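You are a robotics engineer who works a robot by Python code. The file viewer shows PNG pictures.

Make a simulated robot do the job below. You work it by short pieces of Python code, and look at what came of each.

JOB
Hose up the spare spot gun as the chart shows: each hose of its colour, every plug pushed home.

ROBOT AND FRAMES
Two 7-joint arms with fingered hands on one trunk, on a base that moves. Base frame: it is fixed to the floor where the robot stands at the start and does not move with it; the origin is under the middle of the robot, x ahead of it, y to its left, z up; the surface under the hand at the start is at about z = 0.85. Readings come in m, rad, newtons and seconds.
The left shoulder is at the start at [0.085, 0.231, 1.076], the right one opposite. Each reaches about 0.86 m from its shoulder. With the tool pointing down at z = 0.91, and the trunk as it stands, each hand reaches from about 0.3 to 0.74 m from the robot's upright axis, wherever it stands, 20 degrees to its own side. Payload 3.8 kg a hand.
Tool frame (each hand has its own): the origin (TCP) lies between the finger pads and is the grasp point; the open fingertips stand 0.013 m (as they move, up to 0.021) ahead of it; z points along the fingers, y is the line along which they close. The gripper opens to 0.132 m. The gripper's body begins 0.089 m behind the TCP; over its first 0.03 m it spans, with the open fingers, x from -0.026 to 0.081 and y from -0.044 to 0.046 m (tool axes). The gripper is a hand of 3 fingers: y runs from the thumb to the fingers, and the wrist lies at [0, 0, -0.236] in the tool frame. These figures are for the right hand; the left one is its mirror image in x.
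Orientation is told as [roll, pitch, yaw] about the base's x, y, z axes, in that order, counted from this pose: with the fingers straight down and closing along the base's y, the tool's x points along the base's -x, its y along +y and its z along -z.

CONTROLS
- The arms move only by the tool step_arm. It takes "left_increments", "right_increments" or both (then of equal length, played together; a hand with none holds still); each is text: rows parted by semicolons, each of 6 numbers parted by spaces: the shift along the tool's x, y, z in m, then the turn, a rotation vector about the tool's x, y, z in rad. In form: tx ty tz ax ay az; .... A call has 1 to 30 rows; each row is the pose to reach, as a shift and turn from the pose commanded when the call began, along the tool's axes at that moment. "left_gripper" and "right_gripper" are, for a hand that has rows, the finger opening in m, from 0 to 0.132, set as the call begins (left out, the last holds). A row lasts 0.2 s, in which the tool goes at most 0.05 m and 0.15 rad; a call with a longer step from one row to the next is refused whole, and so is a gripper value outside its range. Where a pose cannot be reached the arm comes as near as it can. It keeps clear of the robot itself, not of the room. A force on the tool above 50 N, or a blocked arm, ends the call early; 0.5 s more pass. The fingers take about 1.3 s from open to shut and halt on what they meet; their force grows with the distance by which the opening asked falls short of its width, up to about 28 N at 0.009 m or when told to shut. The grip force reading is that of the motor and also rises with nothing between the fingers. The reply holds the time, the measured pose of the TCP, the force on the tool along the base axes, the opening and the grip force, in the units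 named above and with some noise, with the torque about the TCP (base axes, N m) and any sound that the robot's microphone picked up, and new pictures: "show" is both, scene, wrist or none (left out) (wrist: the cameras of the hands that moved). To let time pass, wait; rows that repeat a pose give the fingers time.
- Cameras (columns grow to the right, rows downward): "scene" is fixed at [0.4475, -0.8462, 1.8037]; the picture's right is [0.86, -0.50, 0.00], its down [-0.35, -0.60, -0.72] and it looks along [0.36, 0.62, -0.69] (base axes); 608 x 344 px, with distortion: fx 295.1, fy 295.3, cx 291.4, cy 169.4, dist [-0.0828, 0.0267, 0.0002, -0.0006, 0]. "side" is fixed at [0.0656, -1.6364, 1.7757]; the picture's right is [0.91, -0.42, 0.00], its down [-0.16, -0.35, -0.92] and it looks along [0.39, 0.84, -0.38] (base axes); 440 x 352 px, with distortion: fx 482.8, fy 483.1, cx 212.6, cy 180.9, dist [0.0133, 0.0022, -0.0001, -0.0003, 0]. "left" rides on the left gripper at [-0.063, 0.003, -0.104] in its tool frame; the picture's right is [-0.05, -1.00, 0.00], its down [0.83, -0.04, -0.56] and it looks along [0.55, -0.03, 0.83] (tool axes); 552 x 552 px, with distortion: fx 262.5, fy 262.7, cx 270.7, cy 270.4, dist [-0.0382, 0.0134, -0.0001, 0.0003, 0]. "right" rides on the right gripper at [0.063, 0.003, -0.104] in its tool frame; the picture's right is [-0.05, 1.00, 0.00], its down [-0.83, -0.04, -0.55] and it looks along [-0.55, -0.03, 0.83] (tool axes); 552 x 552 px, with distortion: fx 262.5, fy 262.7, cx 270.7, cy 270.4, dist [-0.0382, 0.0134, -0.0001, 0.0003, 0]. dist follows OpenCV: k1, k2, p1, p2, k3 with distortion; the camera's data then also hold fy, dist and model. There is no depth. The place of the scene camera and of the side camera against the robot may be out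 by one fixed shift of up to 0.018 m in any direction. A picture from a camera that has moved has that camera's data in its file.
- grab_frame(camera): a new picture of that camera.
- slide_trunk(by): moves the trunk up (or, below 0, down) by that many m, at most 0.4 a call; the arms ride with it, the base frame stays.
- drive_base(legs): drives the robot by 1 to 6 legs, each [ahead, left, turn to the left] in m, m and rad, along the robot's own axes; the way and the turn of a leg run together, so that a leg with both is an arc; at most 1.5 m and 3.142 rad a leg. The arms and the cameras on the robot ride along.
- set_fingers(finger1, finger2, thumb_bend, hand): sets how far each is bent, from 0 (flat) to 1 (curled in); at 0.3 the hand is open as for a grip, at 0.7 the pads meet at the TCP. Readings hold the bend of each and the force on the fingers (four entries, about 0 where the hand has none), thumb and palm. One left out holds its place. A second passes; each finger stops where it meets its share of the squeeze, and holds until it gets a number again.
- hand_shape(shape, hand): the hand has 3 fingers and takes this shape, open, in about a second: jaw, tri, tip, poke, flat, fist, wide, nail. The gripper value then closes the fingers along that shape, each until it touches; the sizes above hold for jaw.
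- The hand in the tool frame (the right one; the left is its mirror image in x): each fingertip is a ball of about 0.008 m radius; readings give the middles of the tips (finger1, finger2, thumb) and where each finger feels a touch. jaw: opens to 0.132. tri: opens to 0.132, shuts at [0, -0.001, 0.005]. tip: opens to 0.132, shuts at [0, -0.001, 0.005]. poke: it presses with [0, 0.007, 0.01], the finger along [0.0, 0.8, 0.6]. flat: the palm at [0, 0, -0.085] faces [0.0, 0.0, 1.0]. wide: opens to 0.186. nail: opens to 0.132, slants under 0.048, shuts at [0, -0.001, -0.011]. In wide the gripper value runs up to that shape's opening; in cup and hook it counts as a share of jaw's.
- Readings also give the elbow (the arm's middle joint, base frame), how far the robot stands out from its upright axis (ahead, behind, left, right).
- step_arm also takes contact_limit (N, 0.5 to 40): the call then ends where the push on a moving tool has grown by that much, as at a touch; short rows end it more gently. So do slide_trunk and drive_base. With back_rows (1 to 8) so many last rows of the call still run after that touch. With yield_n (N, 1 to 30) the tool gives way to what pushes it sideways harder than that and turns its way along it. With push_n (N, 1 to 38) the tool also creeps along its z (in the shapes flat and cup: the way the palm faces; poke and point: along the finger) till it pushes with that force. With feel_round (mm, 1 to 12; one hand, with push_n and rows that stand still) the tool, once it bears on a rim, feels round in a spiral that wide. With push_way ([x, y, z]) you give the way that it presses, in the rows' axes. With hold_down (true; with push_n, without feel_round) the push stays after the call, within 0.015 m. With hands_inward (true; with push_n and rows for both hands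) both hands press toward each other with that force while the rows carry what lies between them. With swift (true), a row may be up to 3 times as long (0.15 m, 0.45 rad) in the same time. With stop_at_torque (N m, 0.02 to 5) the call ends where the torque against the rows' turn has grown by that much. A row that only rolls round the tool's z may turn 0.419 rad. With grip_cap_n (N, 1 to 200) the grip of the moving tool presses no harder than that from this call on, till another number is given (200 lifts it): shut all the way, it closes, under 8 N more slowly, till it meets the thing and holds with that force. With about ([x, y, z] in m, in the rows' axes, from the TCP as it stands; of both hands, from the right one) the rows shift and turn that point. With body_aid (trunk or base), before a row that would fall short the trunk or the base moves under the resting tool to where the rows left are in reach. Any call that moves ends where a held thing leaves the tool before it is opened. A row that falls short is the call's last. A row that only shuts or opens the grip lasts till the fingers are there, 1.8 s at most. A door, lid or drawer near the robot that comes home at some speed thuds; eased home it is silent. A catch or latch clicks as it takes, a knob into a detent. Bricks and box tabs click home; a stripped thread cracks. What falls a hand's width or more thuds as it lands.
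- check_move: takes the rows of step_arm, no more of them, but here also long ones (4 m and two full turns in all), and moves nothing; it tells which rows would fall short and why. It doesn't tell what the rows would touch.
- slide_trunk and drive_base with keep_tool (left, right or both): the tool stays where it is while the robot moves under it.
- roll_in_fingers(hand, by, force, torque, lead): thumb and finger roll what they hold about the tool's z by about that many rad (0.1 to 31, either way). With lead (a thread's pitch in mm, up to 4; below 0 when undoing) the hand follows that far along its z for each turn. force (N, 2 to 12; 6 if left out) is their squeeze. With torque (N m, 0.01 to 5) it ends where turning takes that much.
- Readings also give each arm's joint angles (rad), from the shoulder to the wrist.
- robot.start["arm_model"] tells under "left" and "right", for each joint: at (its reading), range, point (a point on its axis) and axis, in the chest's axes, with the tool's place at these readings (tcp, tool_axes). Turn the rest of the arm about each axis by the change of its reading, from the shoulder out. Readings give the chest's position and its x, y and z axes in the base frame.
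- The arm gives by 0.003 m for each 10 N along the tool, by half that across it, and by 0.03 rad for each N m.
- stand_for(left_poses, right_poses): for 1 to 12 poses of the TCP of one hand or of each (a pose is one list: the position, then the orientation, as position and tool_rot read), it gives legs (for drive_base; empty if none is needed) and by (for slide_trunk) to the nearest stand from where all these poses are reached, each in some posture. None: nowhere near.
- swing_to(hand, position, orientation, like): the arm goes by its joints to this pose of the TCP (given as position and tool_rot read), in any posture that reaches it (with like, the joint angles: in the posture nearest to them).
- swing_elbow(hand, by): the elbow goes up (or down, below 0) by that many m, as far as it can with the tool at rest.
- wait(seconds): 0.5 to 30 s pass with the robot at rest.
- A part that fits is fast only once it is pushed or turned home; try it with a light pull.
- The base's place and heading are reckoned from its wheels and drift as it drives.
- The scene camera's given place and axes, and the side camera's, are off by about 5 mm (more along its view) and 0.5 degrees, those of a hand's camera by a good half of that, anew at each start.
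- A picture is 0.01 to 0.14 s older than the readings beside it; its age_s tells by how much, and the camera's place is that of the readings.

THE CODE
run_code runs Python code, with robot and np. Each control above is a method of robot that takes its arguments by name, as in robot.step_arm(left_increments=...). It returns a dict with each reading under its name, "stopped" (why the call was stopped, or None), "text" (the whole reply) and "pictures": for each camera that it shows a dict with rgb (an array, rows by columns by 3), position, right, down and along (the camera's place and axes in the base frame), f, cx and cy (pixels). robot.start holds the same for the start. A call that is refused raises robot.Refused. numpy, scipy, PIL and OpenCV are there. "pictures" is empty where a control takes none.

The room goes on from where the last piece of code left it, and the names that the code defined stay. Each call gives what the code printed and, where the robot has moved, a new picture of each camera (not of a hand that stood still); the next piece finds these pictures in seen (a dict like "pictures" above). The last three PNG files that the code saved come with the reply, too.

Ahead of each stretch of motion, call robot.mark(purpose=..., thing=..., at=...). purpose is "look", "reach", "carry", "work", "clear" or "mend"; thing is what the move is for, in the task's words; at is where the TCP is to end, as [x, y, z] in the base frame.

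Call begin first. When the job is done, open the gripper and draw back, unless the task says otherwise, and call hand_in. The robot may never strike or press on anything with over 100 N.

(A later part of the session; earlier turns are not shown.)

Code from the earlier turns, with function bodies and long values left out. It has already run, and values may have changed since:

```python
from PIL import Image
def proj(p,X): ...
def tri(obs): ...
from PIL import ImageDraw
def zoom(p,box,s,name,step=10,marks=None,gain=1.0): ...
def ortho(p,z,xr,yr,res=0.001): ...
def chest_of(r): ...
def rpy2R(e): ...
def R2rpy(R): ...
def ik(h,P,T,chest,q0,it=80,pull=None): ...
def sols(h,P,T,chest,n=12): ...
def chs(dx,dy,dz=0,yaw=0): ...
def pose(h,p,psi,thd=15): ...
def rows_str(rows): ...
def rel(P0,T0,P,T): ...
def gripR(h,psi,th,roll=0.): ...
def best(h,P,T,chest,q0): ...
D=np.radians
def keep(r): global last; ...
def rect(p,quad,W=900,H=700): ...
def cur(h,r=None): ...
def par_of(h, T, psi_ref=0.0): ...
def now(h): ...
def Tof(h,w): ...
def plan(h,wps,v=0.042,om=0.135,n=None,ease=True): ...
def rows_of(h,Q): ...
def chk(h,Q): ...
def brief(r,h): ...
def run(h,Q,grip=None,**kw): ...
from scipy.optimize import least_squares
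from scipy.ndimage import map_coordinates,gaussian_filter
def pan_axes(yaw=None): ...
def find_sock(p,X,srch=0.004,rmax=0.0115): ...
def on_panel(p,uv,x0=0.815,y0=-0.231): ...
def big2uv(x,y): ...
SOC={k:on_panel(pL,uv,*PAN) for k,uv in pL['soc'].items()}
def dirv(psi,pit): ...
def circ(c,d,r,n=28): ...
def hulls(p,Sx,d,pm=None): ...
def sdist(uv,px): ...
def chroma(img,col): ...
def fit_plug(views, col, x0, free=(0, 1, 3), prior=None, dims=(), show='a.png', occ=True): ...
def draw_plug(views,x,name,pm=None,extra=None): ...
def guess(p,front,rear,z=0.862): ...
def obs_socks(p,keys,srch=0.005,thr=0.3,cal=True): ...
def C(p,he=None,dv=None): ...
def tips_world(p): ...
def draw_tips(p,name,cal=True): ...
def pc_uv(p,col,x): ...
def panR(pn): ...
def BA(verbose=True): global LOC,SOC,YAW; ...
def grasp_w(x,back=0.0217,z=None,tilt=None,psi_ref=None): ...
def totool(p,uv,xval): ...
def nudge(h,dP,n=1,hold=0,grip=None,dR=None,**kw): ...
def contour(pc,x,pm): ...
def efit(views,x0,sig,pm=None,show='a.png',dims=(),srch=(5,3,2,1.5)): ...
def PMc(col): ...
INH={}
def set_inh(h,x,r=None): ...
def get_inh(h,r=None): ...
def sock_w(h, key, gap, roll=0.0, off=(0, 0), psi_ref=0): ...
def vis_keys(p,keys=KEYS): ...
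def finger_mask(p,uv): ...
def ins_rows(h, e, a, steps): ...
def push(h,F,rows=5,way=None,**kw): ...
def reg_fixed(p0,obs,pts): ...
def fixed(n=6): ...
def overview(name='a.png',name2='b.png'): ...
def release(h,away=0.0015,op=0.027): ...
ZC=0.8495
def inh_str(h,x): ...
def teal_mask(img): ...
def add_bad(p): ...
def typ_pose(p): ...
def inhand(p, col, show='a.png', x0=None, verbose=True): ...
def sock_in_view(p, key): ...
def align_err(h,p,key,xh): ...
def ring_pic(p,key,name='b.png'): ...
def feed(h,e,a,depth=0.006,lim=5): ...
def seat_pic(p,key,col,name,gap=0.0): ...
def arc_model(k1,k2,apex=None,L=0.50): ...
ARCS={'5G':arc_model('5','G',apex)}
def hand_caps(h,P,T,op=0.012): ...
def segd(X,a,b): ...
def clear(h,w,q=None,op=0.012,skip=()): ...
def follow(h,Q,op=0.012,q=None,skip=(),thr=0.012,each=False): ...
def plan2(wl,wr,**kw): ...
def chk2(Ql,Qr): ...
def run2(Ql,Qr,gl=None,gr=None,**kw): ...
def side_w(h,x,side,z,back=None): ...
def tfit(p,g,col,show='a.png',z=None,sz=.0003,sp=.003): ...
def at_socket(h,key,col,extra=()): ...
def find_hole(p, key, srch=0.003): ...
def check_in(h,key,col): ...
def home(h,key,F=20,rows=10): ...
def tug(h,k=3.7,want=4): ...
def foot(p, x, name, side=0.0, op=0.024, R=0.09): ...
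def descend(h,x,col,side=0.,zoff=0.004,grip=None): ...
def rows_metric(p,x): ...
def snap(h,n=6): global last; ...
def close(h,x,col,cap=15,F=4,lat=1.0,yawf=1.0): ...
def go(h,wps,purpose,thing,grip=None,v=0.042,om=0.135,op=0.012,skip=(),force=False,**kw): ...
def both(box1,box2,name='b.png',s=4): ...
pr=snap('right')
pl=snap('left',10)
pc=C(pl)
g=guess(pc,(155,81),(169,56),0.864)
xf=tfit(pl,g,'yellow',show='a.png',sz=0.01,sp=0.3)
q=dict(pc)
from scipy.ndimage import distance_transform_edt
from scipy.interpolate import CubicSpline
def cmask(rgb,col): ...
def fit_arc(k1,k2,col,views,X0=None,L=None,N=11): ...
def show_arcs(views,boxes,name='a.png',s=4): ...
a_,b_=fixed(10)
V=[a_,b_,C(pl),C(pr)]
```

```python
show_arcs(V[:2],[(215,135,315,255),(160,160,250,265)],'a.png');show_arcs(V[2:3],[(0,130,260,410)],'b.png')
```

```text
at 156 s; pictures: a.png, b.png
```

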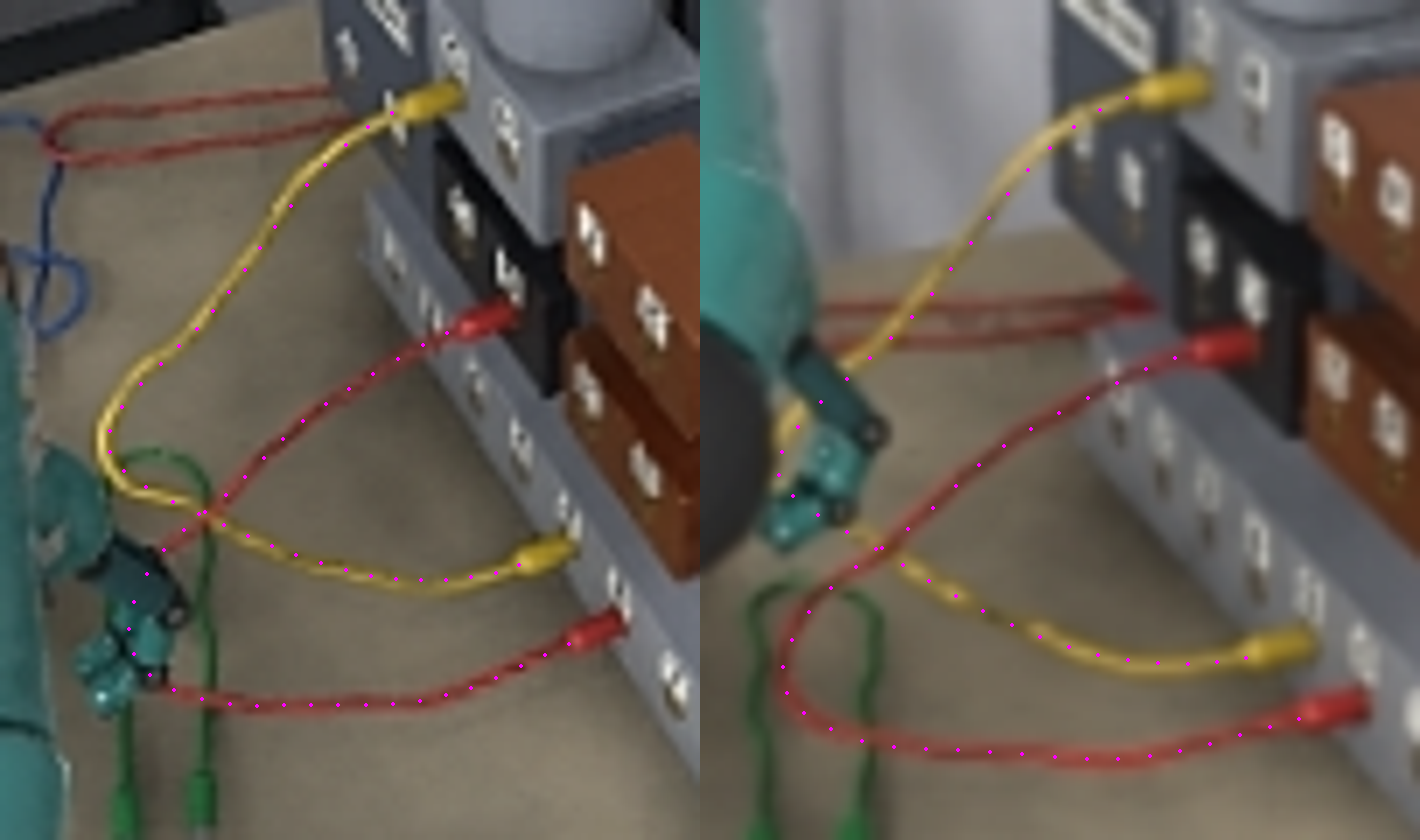

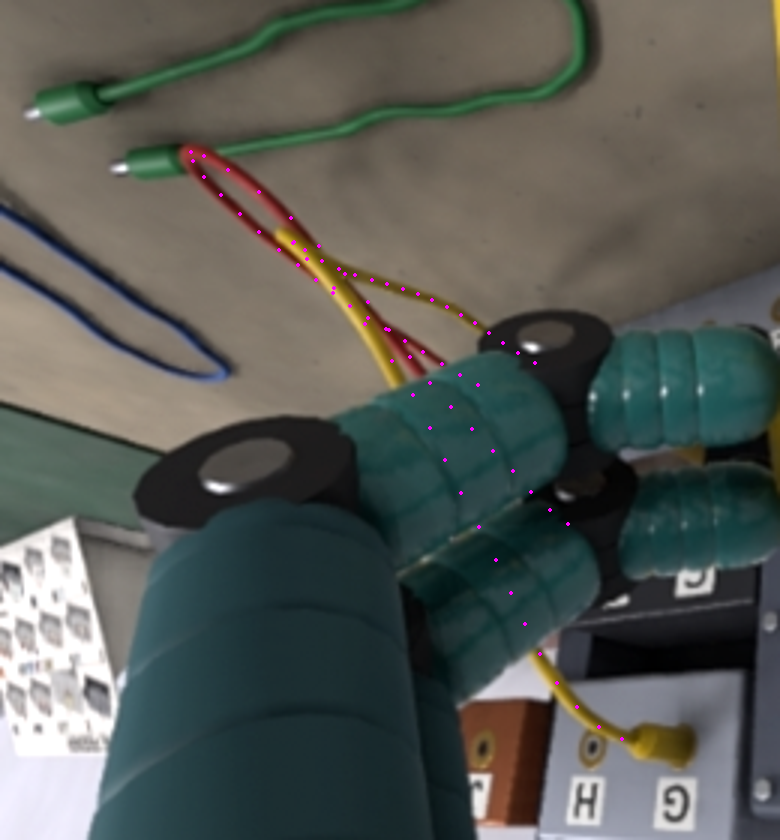

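```python
x=inhand(pl,'yellow',show=None)
def scan(h,key,rolls,gap=0.0,op=0.012,q0=None):
    c=chest_of(last);q=np.array(q0 if q0 is not None else last[h+'_joint angles'])
    for ro in rolls:
        w=sock_w(h,key,gap,ro);q,e=best(h,w[:3],Tof(h,w),c,q);o=clear(h,w,q,op)
        print(key,ro,w.round(3),'e%.3f'%e,q.round(2),{k:(round(float(v[0]),3),v[1]) for k,v in o.items() if v[0]<0.02})
scan('left','4',[-25,-30,-35,-40,-45,-50])
scan('right','H',[0,10,20,30],q0=[2.28,.89,-1.36,1.11,1.85,-1.54,-.75])
wl=[[0.69,0.14,1.03,-28,20,-10],[0.745,0.13,0.97,-18,12,-25]]
wr=[[0.505,-0.17,1.0,-88,10,0],[0.515,-0.05,0.96,-85,10,0],[0.575,0.02,0.925,-80,10,0]]
Ql,Qr=plan2(wl,wr,v=0.035);follow('left',Ql,thr=.03);follow('right',Qr,op=.024,thr=.03);print(len(Ql),chk2(Ql,Qr))
```

```text
in hand: ahead 0.0152 side 0.0028 up 0.0110 yaw 4.3 pitch -2.6 rms 0.31 [38]
4 -25 [  0.813  -0.169   0.876  -8.057  14.553 -25.   ] e0.000 [ 2.09  0.47 -1.3   0.97 -1.43  1.11  2.42] {'5G': (-0.01, 'fore'), '6D': (-0.005, 'palm'), 'p5': (0.016, 'mid'), 'pG': (0.01, 'fore'), 'pD': (-0.004, 'palm'), 'panel': (-0.002, 'tip')}
4 -30 [  0.813  -0.17    0.877  -8.276  15.028 -30.   ] e0.000 [ 2.08  0.52 -1.34  1.02 -1.35  1.02  2.4 ] {'5G': (0.008, 'fore'), '6D': (0.004, 'palm'), 'p5': (0.019, 'mid'), 'pD': (0.004, 'palm'), 'panel': (-0.002, 'tip')}
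4 -35 [  0.813  -0.171   0.878  -8.558  15.553 -35.   ] e0.000 [ 2.06  0.56 -1.35  1.07 -1.28  0.93  2.38] {'6D': (0.013, 'palm'), 'pD': (0.013, 'palm'), 'panel': (-0.002, 'tip')}
4 -40 [  0.813  -0.172   0.878  -8.92   16.146 -40.   ] e0.000 [ 2.03  0.6  -1.35  1.1  -1.21  0.85  2.34] {'panel': (-0.002, 'tip')}
4 -45 [  0.813  -0.172   0.879  -9.385  16.834 -45.   ] e0.000 [ 2.    0.63 -1.35  1.13 -1.13  0.77  2.28] {'panel': (-0.002, 'tip')}
4 -50 [  0.813  -0.173   0.88   -9.991  17.655 -50.   ] e0.000 [ 1.96  0.65 -1.34  1.15 -1.04  0.71  2.21] {'panel': (-0.002, 'tip')}
H 0 [ 0.811 -0.155  1.111 -1.008  8.802  0.   ] e0.000 [ 2.61  0.63 -1.71  0.6   2.01 -1.77 -1.03] {'5G': (0.011, 'mid'), 'pG': (0.007, 'mid'), 'panel': (-0.001, 'tip')}
H 10 [ 0.811 -0.153  1.111 -0.972  9.216 10.   ] e0.000 [ 2.54  0.76 -1.51  0.75  1.98 -1.71 -0.95] {'5G': (0.016, 'mid'), 'pG': (0.012, 'mid'), 'panel': (-0.001, 'tip')}
H 20 [ 0.811 -0.151  1.111 -0.858  9.657 20.   ] e0.000 [ 2.44  0.86 -1.32  0.86  1.97 -1.64 -0.89] {'pG': (0.016, 'mid'), 'panel': (-0.001, 'tip')}
H 30 [ 0.812 -0.149  1.112 -0.645 10.158 30.   ] e0.000 [ 2.31  0.94 -1.13  0.96  1.97 -1.58 -0.84] {'panel': (-0.001, 'tip')}
closest: {} q [ 1.93  1.26 -1.04  1.48 -1.15  1.46  2.02] ik err 0.0001
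closest: {} q [ 2.5   0.49 -1.55  1.59  1.98 -1.57  1.4 ] ik err 0.0000
12 every row is in reach
left fingertips at the last pose, as now bent (base frame): [[0.728, 0.126, 0.983], [0.751, 0.121, 0.986], [0.747, 0.148, 0.974]]
right fingertips at the last pose, as now bent (base frame): [[0.593, 0.036, 0.931], [0.597, 0.012, 0.935], [0.553, 0.017, 0.934]]
at 156 s; pictures: scene, side
```

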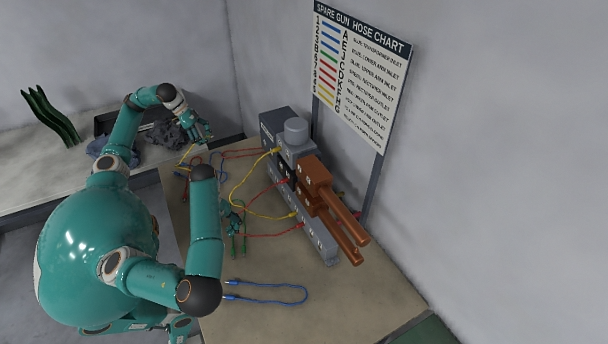

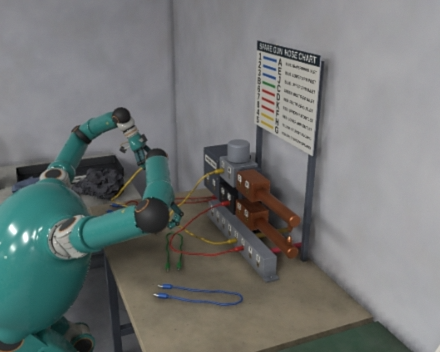

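```python
robot.mark(purpose='reach',thing='second yellow hose, free plug',at=[0.575,0.02,0.925])
run2(Ql,Qr)
pr=snap('right');Image.fromarray(np.clip(pr['rgb']*1.4,0,255).astype(np.uint8)).resize((1104,1104),Image.BICUBIC).save('b.png')
```

```text
left t 159.3 pos [0.7444 0.1297 0.9706] ang [-18.1  12.1 -25.2] F [-0.6, 0.0, -0.5] w 0.0112 gf 10.4 ff [3.9, 3.9, 0.1, 0.0, 7.5, 0.0] q [ 1.94  1.27 -1.06  1.5  -1.14  1.44  2.02]  
   > left joints allow a turn about the tool's z of: [5.061, -1.047]
   > right joints allow a turn about the tool's z of: [1.92, -4.363]
right t 159.3 pos [0.575  0.0175 0.9218] ang [-80.1  10.   -0.1] F [-0.3, 0.5, 0.3] w 0.0237 gf 0.1 ff [0.0, 0.0, 0.1, 0.0, 0.1, 0.0] q [ 2.5   0.49 -1.57  1.6   1.98 -1.56  1.4 ]  
   > left joints allow a turn about the tool's z of: [5.061, -1.047]
   > right joints allow a turn about the tool's z of: [1.92, -4.363]
at 159 s; pictures: scene, right, left, side, b.png
```

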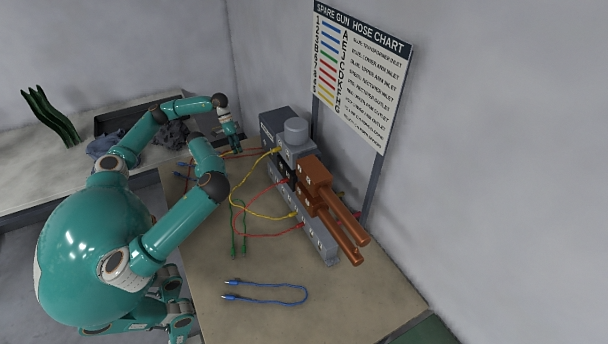

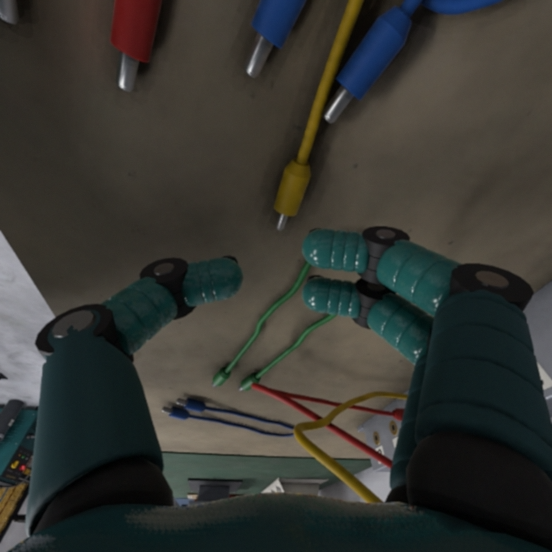

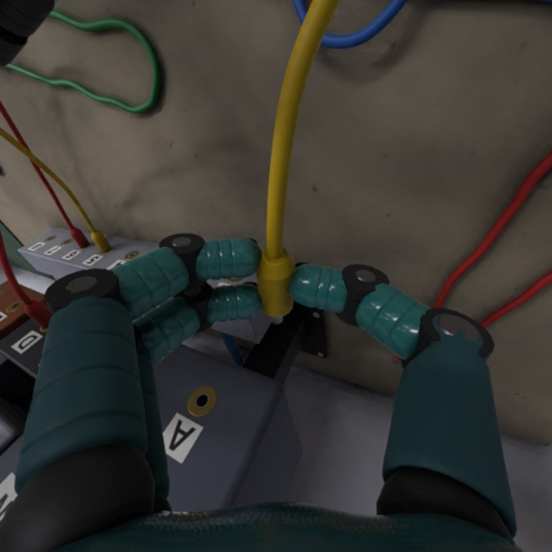

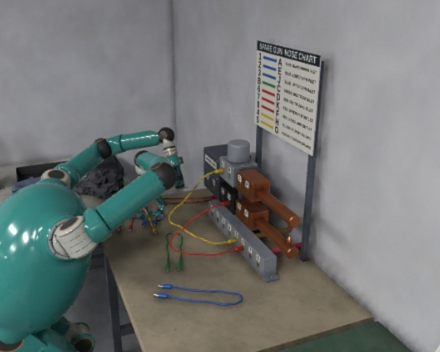

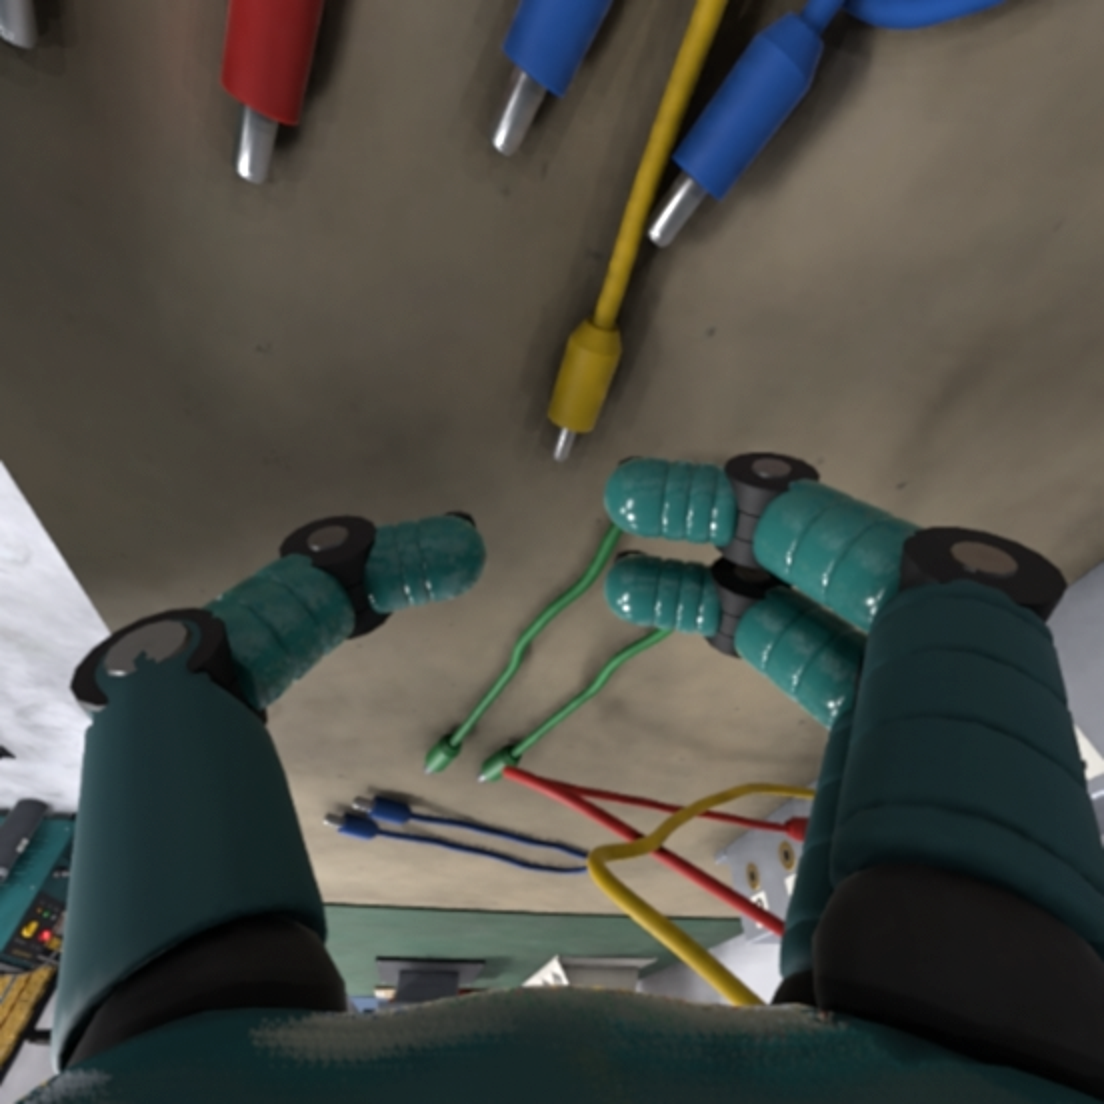

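```python
g=guess(C(pr),(286,210),(299,168),0.862);xf=tfit(pr,g,'yellow',show='a.png',sz=0.001,sp=0.15);print(xf,np.degrees(xf[3:]),efit.rms,efit.n)
foot(pr,xf,'b.png')
```

```text
[ 0.586   0.0096  0.8601 -1.7002  0.041 ] [-97.4136   2.3503] 0.21466697339299587 [65]
at 159 s; pictures: a.png, b.png
```

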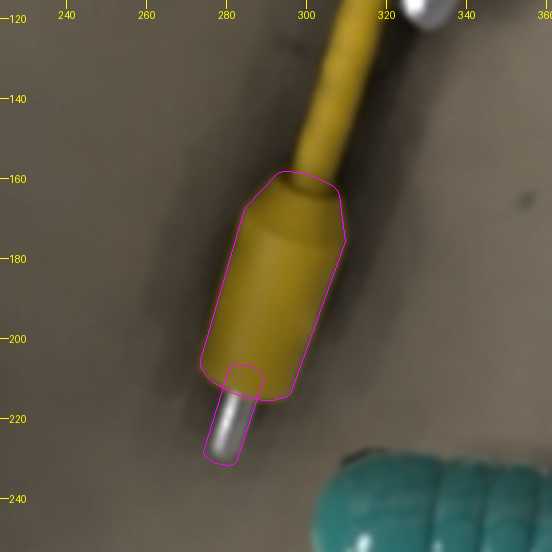

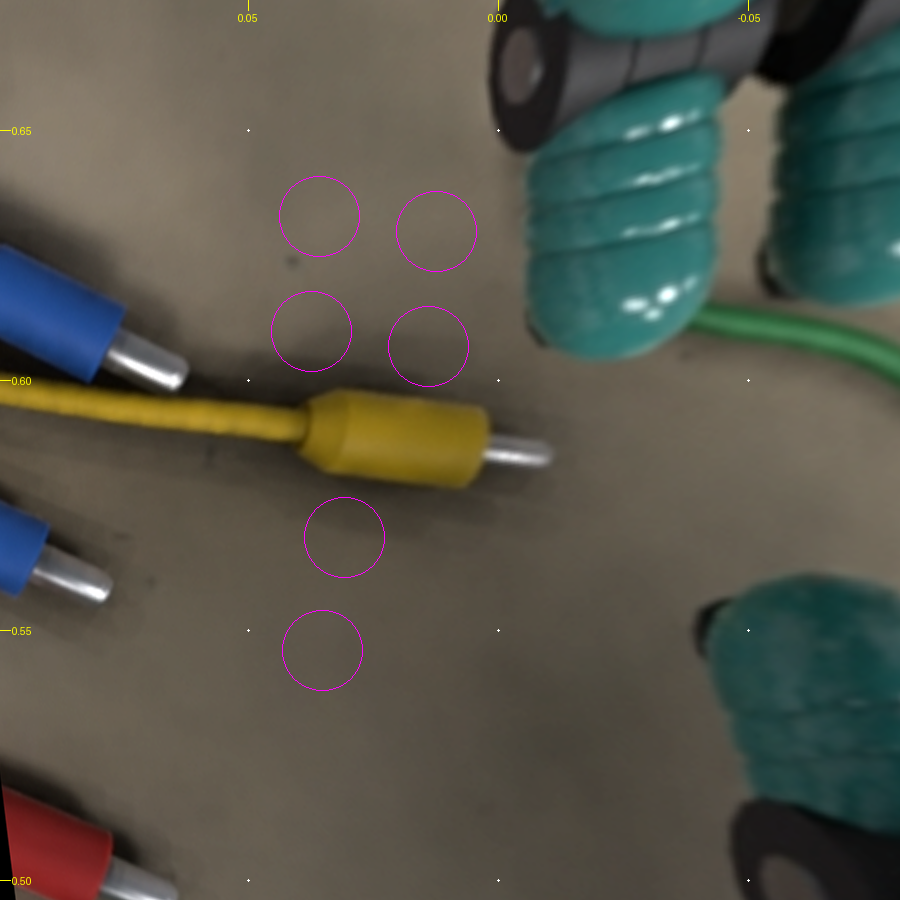

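```python
BACK=0.0175
def pick(h,x,col,thing,grip=None,zoff=0.004):
    wg=side_w(h,x,0,ZC+zoff);w0=now(h);mid=wg.copy();mid[2]=min(wg[2]+0.45*(w0[2]-wg[2]),wg[2]+0.028)
    robot.mark(purpose='reach',thing=thing,at=[float(wg[0]),float(wg[1]),ZC])
    r=run(h,plan(h,[mid,wg],v=0.016),grip=grip)
    p=snap(h);x=tfit(p,x,col,sp=0.03);s=inh_str(h,x);print(s,efit.rms,efit.n)
    P_,T_=cur(h);d=dirv(x[3],0)
    if r['stopped'] or abs((x[:3]-P_)@np.array([-d[1],d[0],0]))>0.005 or abs((x[:3]-P_)@d-BACK)>0.005 or efit.rms>0.6 or np.linalg.norm(r[h+'_wrist_force'])>3: print('CHECK before closing');return x,p
    return close(h,x,col)
x,pr=pick('right',xf,'yellow','second yellow hose, free plug')
```

```text
right t 160.7 pos [0.5892 0.0255 0.8546] ang [-97.4  10.5  -0.1] F [0.2, 0.6, -0.7] w 0.0237 gf 0.1 ff [0.0, 0.1, 0.1, 0.0, 0.1, 0.1] q [ 2.41  0.41 -1.66  1.51  1.96 -1.46  1.65]  
   > right joints allow a turn about the tool's z of: [1.92, -4.712]
ahead 0.0158 side 0.0004 up 0.0046 yaw -1.1 pitch -1.0 0.24410767651398463 [64]
right t 163.5 pos [0.5889 0.0277 0.8488] ang [-98.4  10.3   0.1] F [0.1, -0.5, 2.2] w 0.0242 gf 0.1 ff [1.9, 0.1, 0.0, 0.0, 0.0, 0.0] q [ 2.4   0.41 -1.67  1.51  1.95 -1.45  1.66]  
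   > right joints allow a turn about the tool's z of: [1.745, -4.712]
[[0.0161, 0.0145, -0.0022], None, None]
right t 165.8 pos [0.5885 0.0275 0.8491] ang [-98.4  10.3   0.1] F [0.2, 0.7, 3.2] w 0.0096 gf 15.2 ff [6.3, 8.1, 0.0, 0.0, 13.3, 0.0] q [ 2.4   0.4  -1.67  1.51  1.95 -1.45  1.66]  
   > right joints allow a turn about the tool's z of: [1.745, -4.712]
z 0.8502 [[0.0115, 0.007, -0.0097], [-0.0112, 0.0056, -0.0102], [0.0004, -0.0074, -0.0117]] [[0.0121, 0.011, -0.0129], [-0.0122, 0.0122, -0.0109], [-0.0004, -0.014, -0.0133]]
in hand: ahead 0.0188 side -0.0014 up 0.0112 yaw -4.4 pitch -0.1 rms 0.31 [39]
rows [317.7 278.8 261.7]
at 167 s; pictures: scene, right, side, a.png, b.png
```

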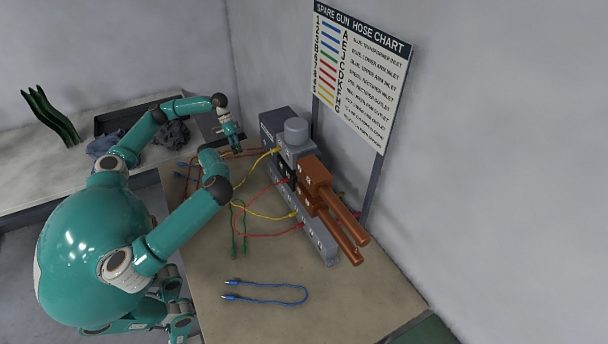

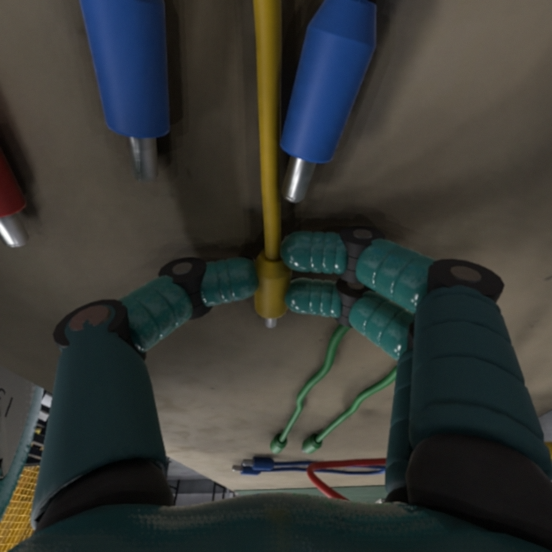

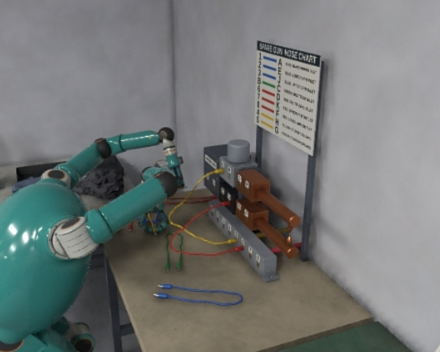

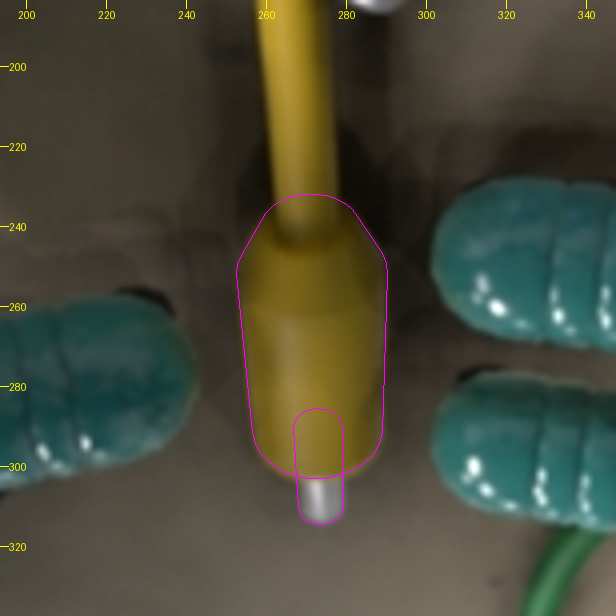

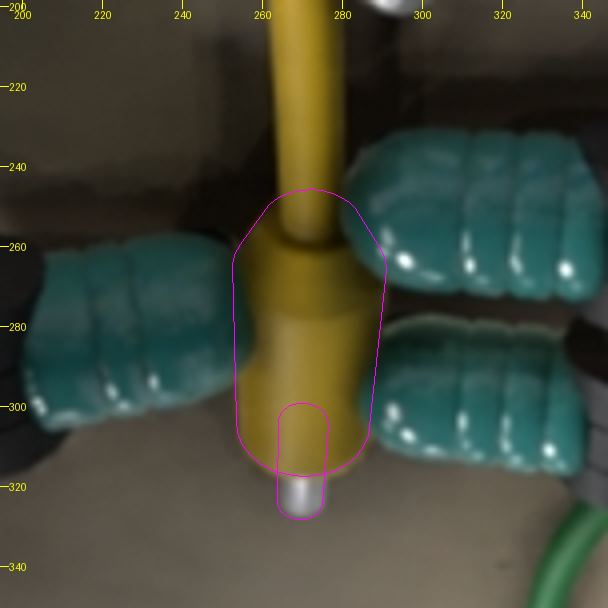

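```python
pl=snap('left');inhand(pl,'yellow',show=None)
w4=sock_w('left','4',0.027,-40);wH=sock_w('right','H',0.028,20);print(w4,wH)
wl=[[0.748,0.11,0.985,-16,13,-28],[0.752,0.02,0.955,-12,15,-36],[0.765,-0.08,0.91,w4[3],w4[4],-40],w4+np.r_[-0.008,0.03,0.006,0,0,0],w4]
wr=[[0.585,0.025,0.90,-97,10,0],[0.56,0.0,1.02,-75,10,0],[0.58,-0.07,1.13,-35,10,6],[0.68,-0.14,1.16,-8,10,15],wH+np.r_[-0.03,0,0.012,0,0,0],wH]
Ql,Qr=plan2(wl,wr,v=0.04);follow('left',Ql,thr=.015,each=True);follow('right',Qr,thr=.015,each=True);print(len(Ql),chk2(Ql,Qr))
```

```text
in hand: ahead 0.0147 side 0.0028 up 0.0109 yaw 4.1 pitch -1.6 rms 0.28 [36]
[  0.7861  -0.17     0.8786  -8.7058  15.0956 -40.    ] [ 0.7818 -0.1474  1.1113  1.3385 11.7254 20.    ]
0 [  0.745   0.121   0.979 -17.111  12.546 -26.401] {}
1 [  0.749   0.104   0.985 -15.578  13.201 -28.736] {}
2 [  0.75    0.085   0.981 -14.518  13.792 -30.805] {}
3 [  0.75    0.067   0.974 -13.717  14.292 -32.557] {}
4 [  0.751   0.049   0.967 -13.041  14.683 -34.059] {}
5 [  0.751   0.031   0.959 -12.406  14.936 -35.334] {}
6 [  0.752   0.013   0.952 -11.73   15.012 -36.383] {}
7 [  0.754  -0.005   0.945 -10.971  15.04  -37.381] {}
8 [  0.756  -0.022   0.937 -10.205  15.063 -38.313] {}
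9 [  0.759  -0.04    0.929  -9.519  15.079 -39.106] {}
10 [  0.761  -0.057   0.92   -8.996  15.09  -39.687] {}
11 [  0.764  -0.074   0.913  -8.725  15.095 -39.98 ] {}
12 [  0.767  -0.092   0.905  -8.706  15.096 -40.   ] {}
13 [  0.771  -0.109   0.897  -8.706  15.096 -40.   ] {}
14 [  0.775  -0.126   0.889  -8.706  15.096 -40.   ] {}
15 [  0.779  -0.144   0.884  -8.706  15.096 -40.   ] {}
16 [  0.784  -0.163   0.88   -8.706  15.096 -40.   ] {}
17 [  0.786  -0.17    0.879  -8.706  15.096 -40.   ] {}
closest: {} q [ 1.94  0.63 -1.21  1.25 -1.4   0.92  2.47] ik err 0.0001
0 [  0.587   0.028   0.871 -98.081  10.105   0.023] {}
1 [  0.584   0.024   0.909 -96.419  10.      0.   ] {}
2 [  0.576   0.018   0.947 -91.514  10.      0.   ] {}
3 [  0.566   0.011   0.983 -84.277  10.      0.   ] {}
4 [  0.56    0.002   1.013 -76.78   10.      0.   ] {}
5 [  0.56   -0.008   1.041 -69.289  10.      0.198] {}
6 [  0.562  -0.02    1.066 -61.831  10.      0.943] {}
7 [  0.566  -0.032   1.088 -54.422  10.      2.076] {}
8 [  0.57   -0.046   1.106 -47.056  10.      3.463] {}
9 [  0.576  -0.06    1.122 -39.717  10.      4.991] {}
10 [  0.584  -0.076   1.134 -32.396  10.      6.597] {}
11 [  0.602  -0.096   1.144 -25.177  10.      8.612] {}
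12 [  0.63   -0.117   1.153 -18.07   10.     10.994] {}
13 [  0.663  -0.135   1.159 -11.105  10.     13.675] {}
14 [ 0.7   -0.143  1.154 -4.384 10.364 16.785] {}
15 [ 0.733 -0.147  1.134  0.355 11.442 19.423] {}
16 [ 0.767 -0.147  1.117  1.339 11.725 20.   ] {}
17 [ 0.782 -0.147  1.111  1.339 11.725 20.   ] {}
closest: {} q [ 2.33  0.95 -1.1   1.12  1.84 -1.68 -0.75] ik err 0.0000
18 every row is in reach
left fingertips at the last pose, as now bent (base frame): [[0.772, -0.171, 0.892], [0.796, -0.17, 0.895], [0.787, -0.15, 0.876]]
right fingertips at the last pose, as now bent (base frame): [[0.769, -0.142, 1.122], [0.792, -0.142, 1.126], [0.781, -0.167, 1.117]]
at 168 s; pictures: scene, side
```

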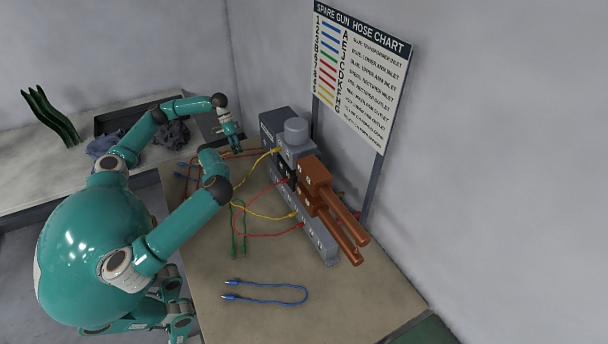

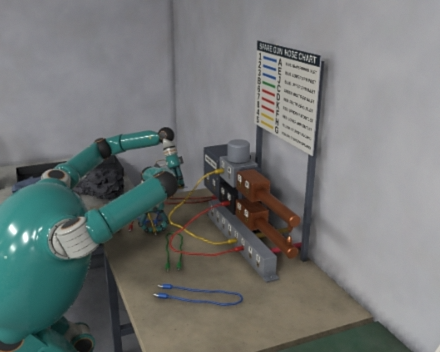

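```python
robot.mark(purpose='carry',thing='second yellow hose to sockets 4 and H',at=[float(v) for v in w4[:3]])
run2(Ql,Qr)
pl,e,a=at_socket('left','4','yellow')
both((200,100,340,260),(110,110,260,270),'c.png',s=6)
```

```text
left t 172.5 pos [ 0.7882 -0.1677  0.8761] ang [ -8.6  14.8 -39.8] F [-0.1, 0.9, -0.4] w 0.0096 gf 10.6 ff [5.3, 3.6, 0.1, 0.0, 9.1, 0.0] q [ 1.93  0.63 -1.19  1.25 -1.4   0.93  2.47]  
   > left joints allow a turn about the tool's z of: [5.411, -0.524]
   > right joints allow a turn about the tool's z of: [3.84, -2.269]
right t 172.5 pos [ 0.7812 -0.1484  1.109 ] ang [ 1.2 11.7 20.2] F [-0.1, 0.1, 0.1] w 0.0086 gf 14.6 ff [4.5, 6.9, 0.1, 0.0, 11.5, 0.0] q [ 2.32  0.95 -1.09  1.13  1.84 -1.68 -0.74]  
   > left joints allow a turn about the tool's z of: [5.411, -0.524]
   > right joints allow a turn about the tool's z of: [3.84, -2.269]
in hand: ahead 0.0173 side 0.0025 up 0.0111 yaw 2.9 pitch 0.7 rms 0.35 [32]
7 [-0.3 -0. ] 0.08  | 8 [-0.3  0.1] 0.08  | 
hole [274.3 334.3] 0.03 vs [273.3 333.7]
err [0.0079 0.0003 0.0003] [-0.4615 -2.359 ]
at 172 s; pictures: scene, right, left, side, a.png, b.png, c.png
```

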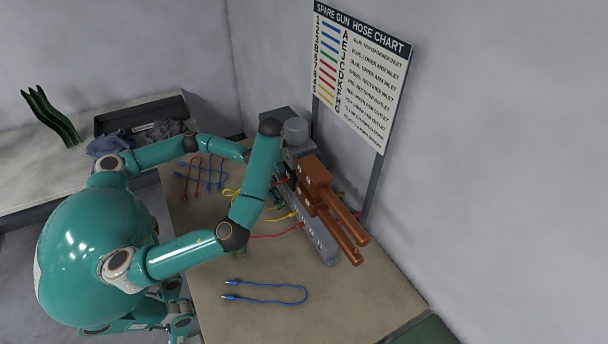

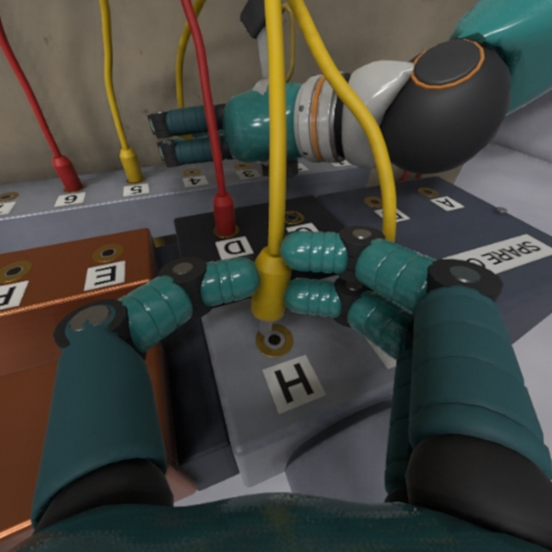

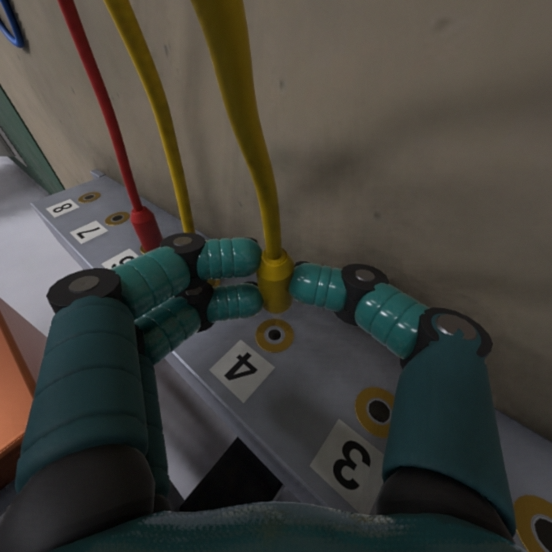

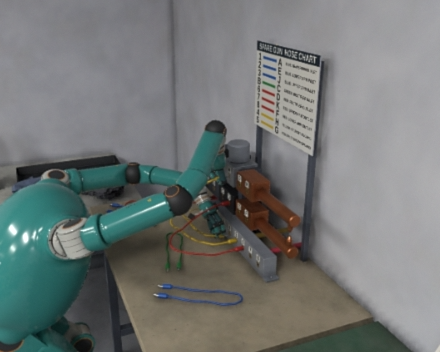

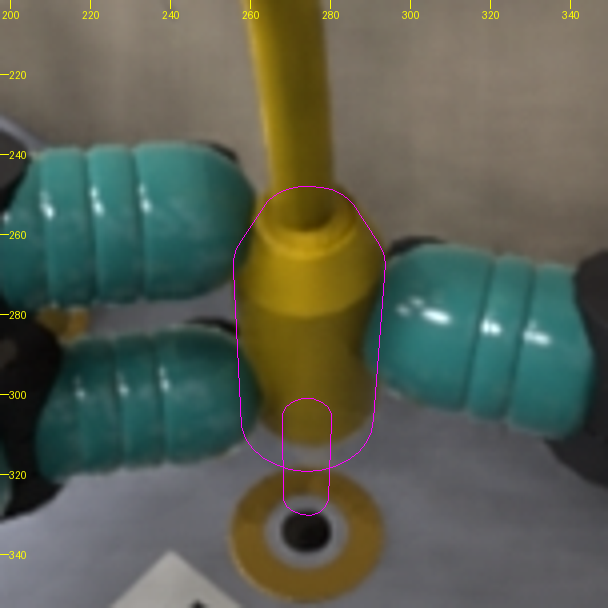

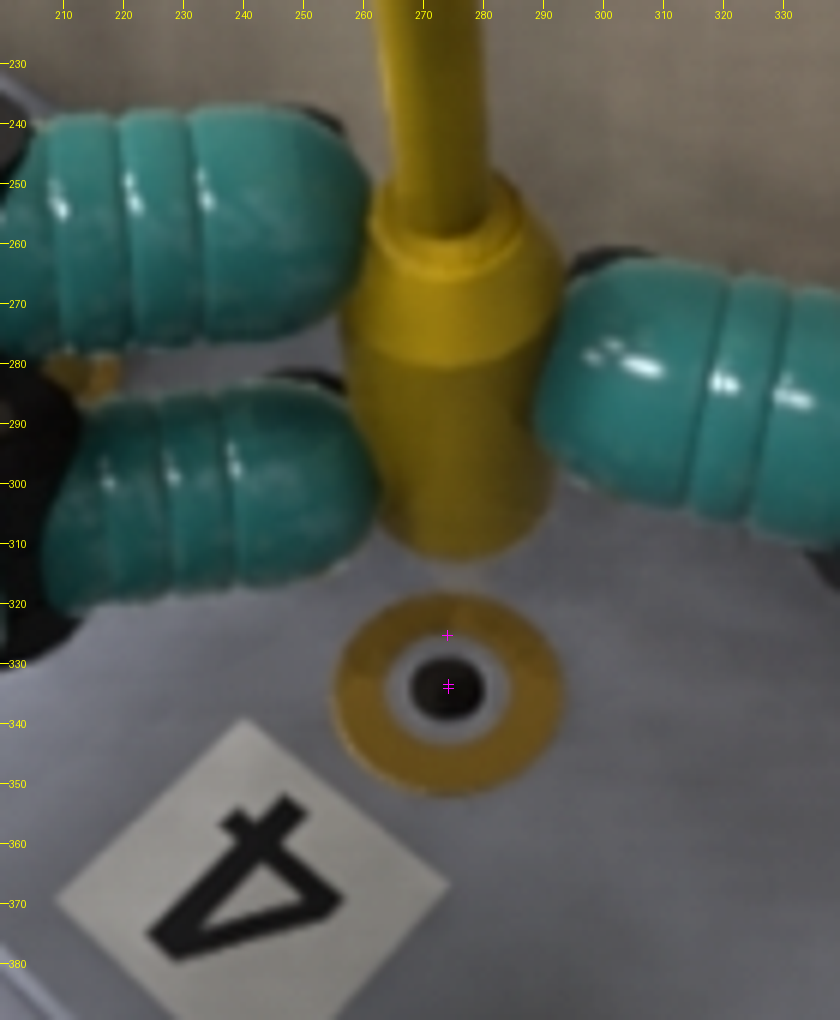

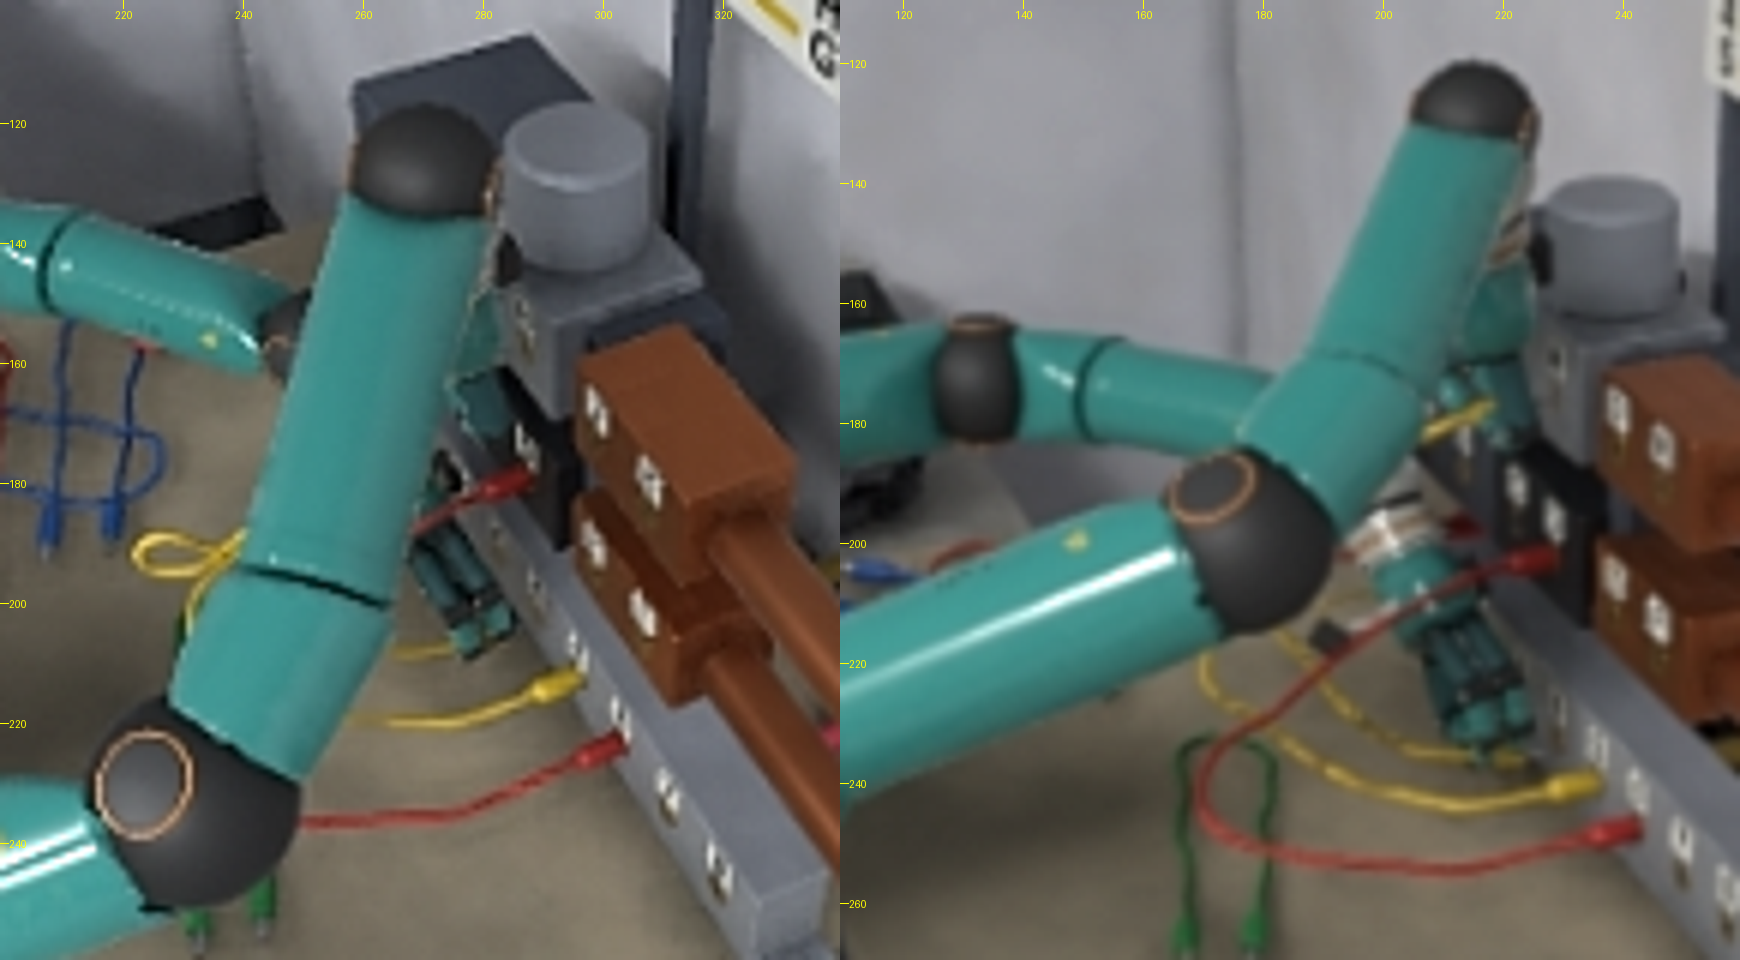

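```python
def inhand(p,col,show='a.png',x0=None,verbose=True,pitches=(0,-0.14,0.1)):
    h=p['hand'];P_,T_=cur(h,p['r']);G=gripR(h,0,D(10));M=G@T_.T
    q=dict(p);q['position']=M@(p['position']-P_)
    for k in ('right','down','along'):q[k]=M@p[k]
    q['r']=dict(p['r']);q['r'][h+'_position']=[0,0,0];q['r'][h+'_tool_rot']=list(R2rpy(G));add_bad(q)
    out=[];sg=1 if h=='left' else -1
    for pt in pitches:
      for dx in (0,-.0025,.002):
        g=np.array([0.0172+dx,0.0022 if h=='left' else -0.0005,0.011+0.016*pt,sg*0.05,pt]) if x0 is None else np.array(x0,float)+[dx,0,0,0,0]
        x=efit([q],g,[.004,.002,.0008,.07,.1],PMc(col),show=None,srch=(3.5,2.5,1.5));out.append((efit.rms/np.sqrt(efit.n[0]),x,efit.rms,efit.n))
    out.sort(key=lambda o:o[0]);best_=out[0];x=best_[1]
    if show: draw_plug([C(q)],x,show,PMc(col))
    if verbose>1:
        for o in out: print(o[1][:3].round(4),np.degrees(o[1][3:]).round(1),round(o[2],2),o[3])
    if verbose: print('in hand: ahead %.4f side %.4f up %.4f yaw %.1f pitch %.1f'%(*x[:3],*np.degrees(x[3:])),'rms %.2f'%best_[2],best_[3])
    INH[h]=(G.T@x[:3],G.T@dirv(x[3],x[4]));return get_inh(h,p['r'])
xh=inhand(pl,'yellow',verbose=2);print(rows_metric(pl,xh));e,a=align_err('left',pl,'4',xh);print(e,a);ring_pic(pl,'4');print(last.get('left_touch'),last['left_fingertips'])
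```

```text
[0.0155 0.0028 0.0079] [ 3.9 -9. ] 0.34 [39]
[0.0146 0.003  0.0083] [ 4.7 -9.3] 0.36 [39]
[0.0141 0.0028 0.0093] [ 4.9 -4.2] 0.35 [29]
[0.0168 0.0024 0.0123] [2.8 6. ] 0.35 [27]
[0.0158 0.0022 0.0125] [2.6 0.6] 0.4 [32]
[0.017  0.0024 0.0112] [3.1 0.2] 0.43 [31]
[0.0192 0.0022 0.0126] [1.3 6. ] 0.48 [34]
[0.018  0.0023 0.0109] [1.9 0.4] 0.49 [32]
[0.0192 0.0026 0.0089] [ 3.1 -9.1] 0.4 [19]
in hand: ahead 0.0155 side 0.0028 up 0.0079 yaw 3.9 pitch -9.0 rms 0.34 [39]
[312.9048 281.8876 265.8927]
[0.0097 0.0036 0.0053] [4.9794 5.723 ]
[[-0.0095, 0.0071, -0.0119], [0.0108, 0.0063, -0.0083], [0.0001, -0.0074, -0.0103]] [[-0.0122, 0.0131, -0.0115], [0.0121, 0.0115, -0.0104], [0.0, -0.0155, -0.0119]]
at 172 s; pictures: a.png, b.png
```

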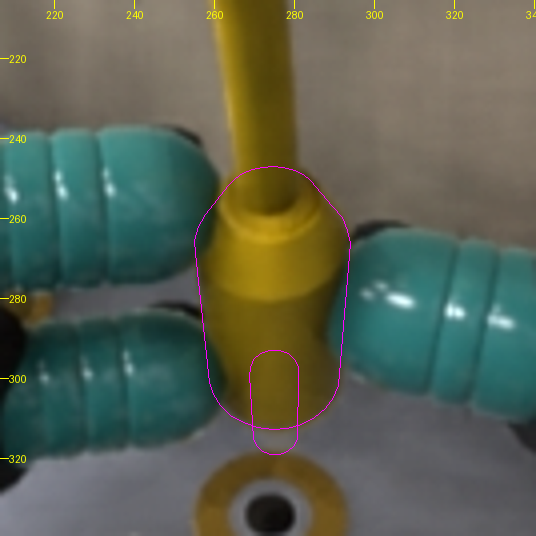

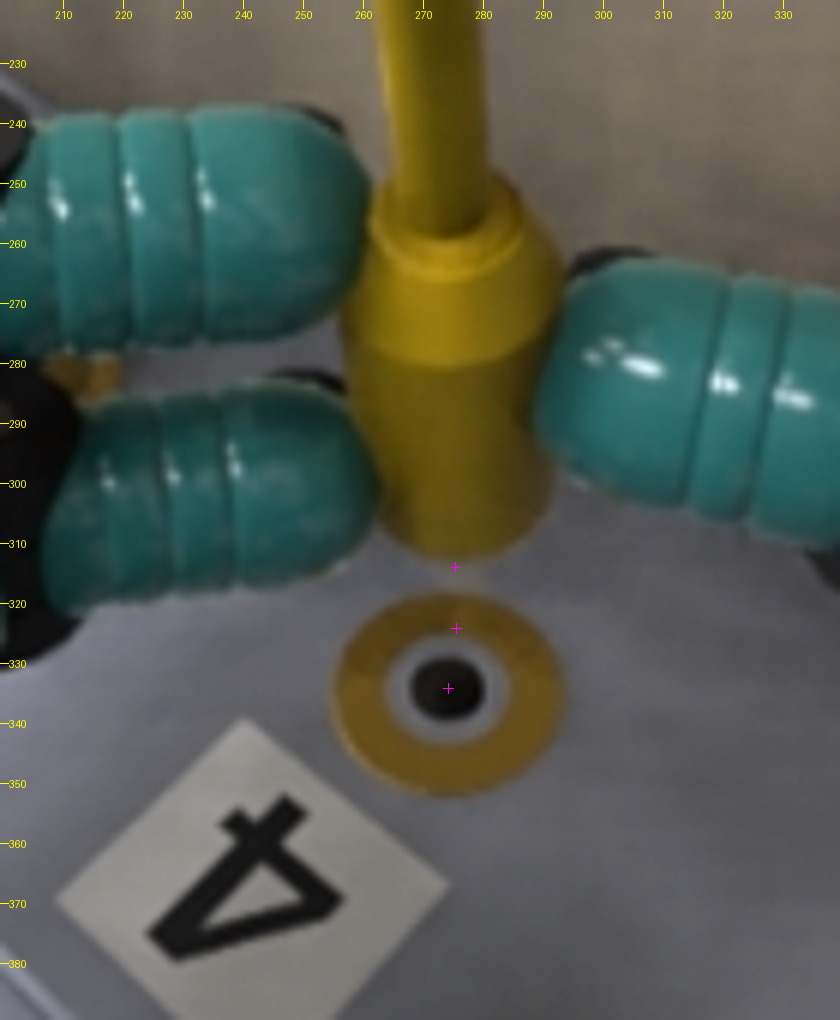

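```python
def align(h,e,a,left=0.003):
    rows=ins_rows(h,e,a,[e[0]-left]);r0=np.array(rows[0])
    r=keep(robot.step_arm(**{h+'_increments':rows_str([r0*.6,r0])},contact_limit=4));brief(r,h);return r
robot.mark(purpose='work',thing='yellow hose plug into socket 4',at=[0.812,-0.167,0.879])
align('left',e,a)
pl,e,a=at_socket('left','4','yellow');print(rows_metric(pl,get_inh('left')))
```

```text
left t 173.4 pos [ 0.7946 -0.1686  0.8785] ang [ -8.3  22.3 -39.4] F [0.5, 0.2, 0.4] w 0.0096 gf 10.5 ff [5.3, 3.4, 0.0, 0.0, 9.0, 0.0] q [ 1.96  0.68 -1.28  1.37 -1.57  0.79  2.67]  
   > left joints allow a turn about the tool's z of: [5.585, -0.349]
in hand: ahead 0.0170 side 0.0025 up 0.0123 yaw 2.8 pitch 2.0 rms 0.41 [39]
7 [-0.2  0.8] 0.07  | 8 [-0.2  0.8] 0.07  | 
hole [275.8 316. ] 0.09 vs [274.3 314.6]
err [ 0.0025 -0.0045 -0.0072] [-6.4124 -9.2367]
[321.4195 281.3327 264.2051]
at 174 s; pictures: scene, left, side, a.png, b.png
```

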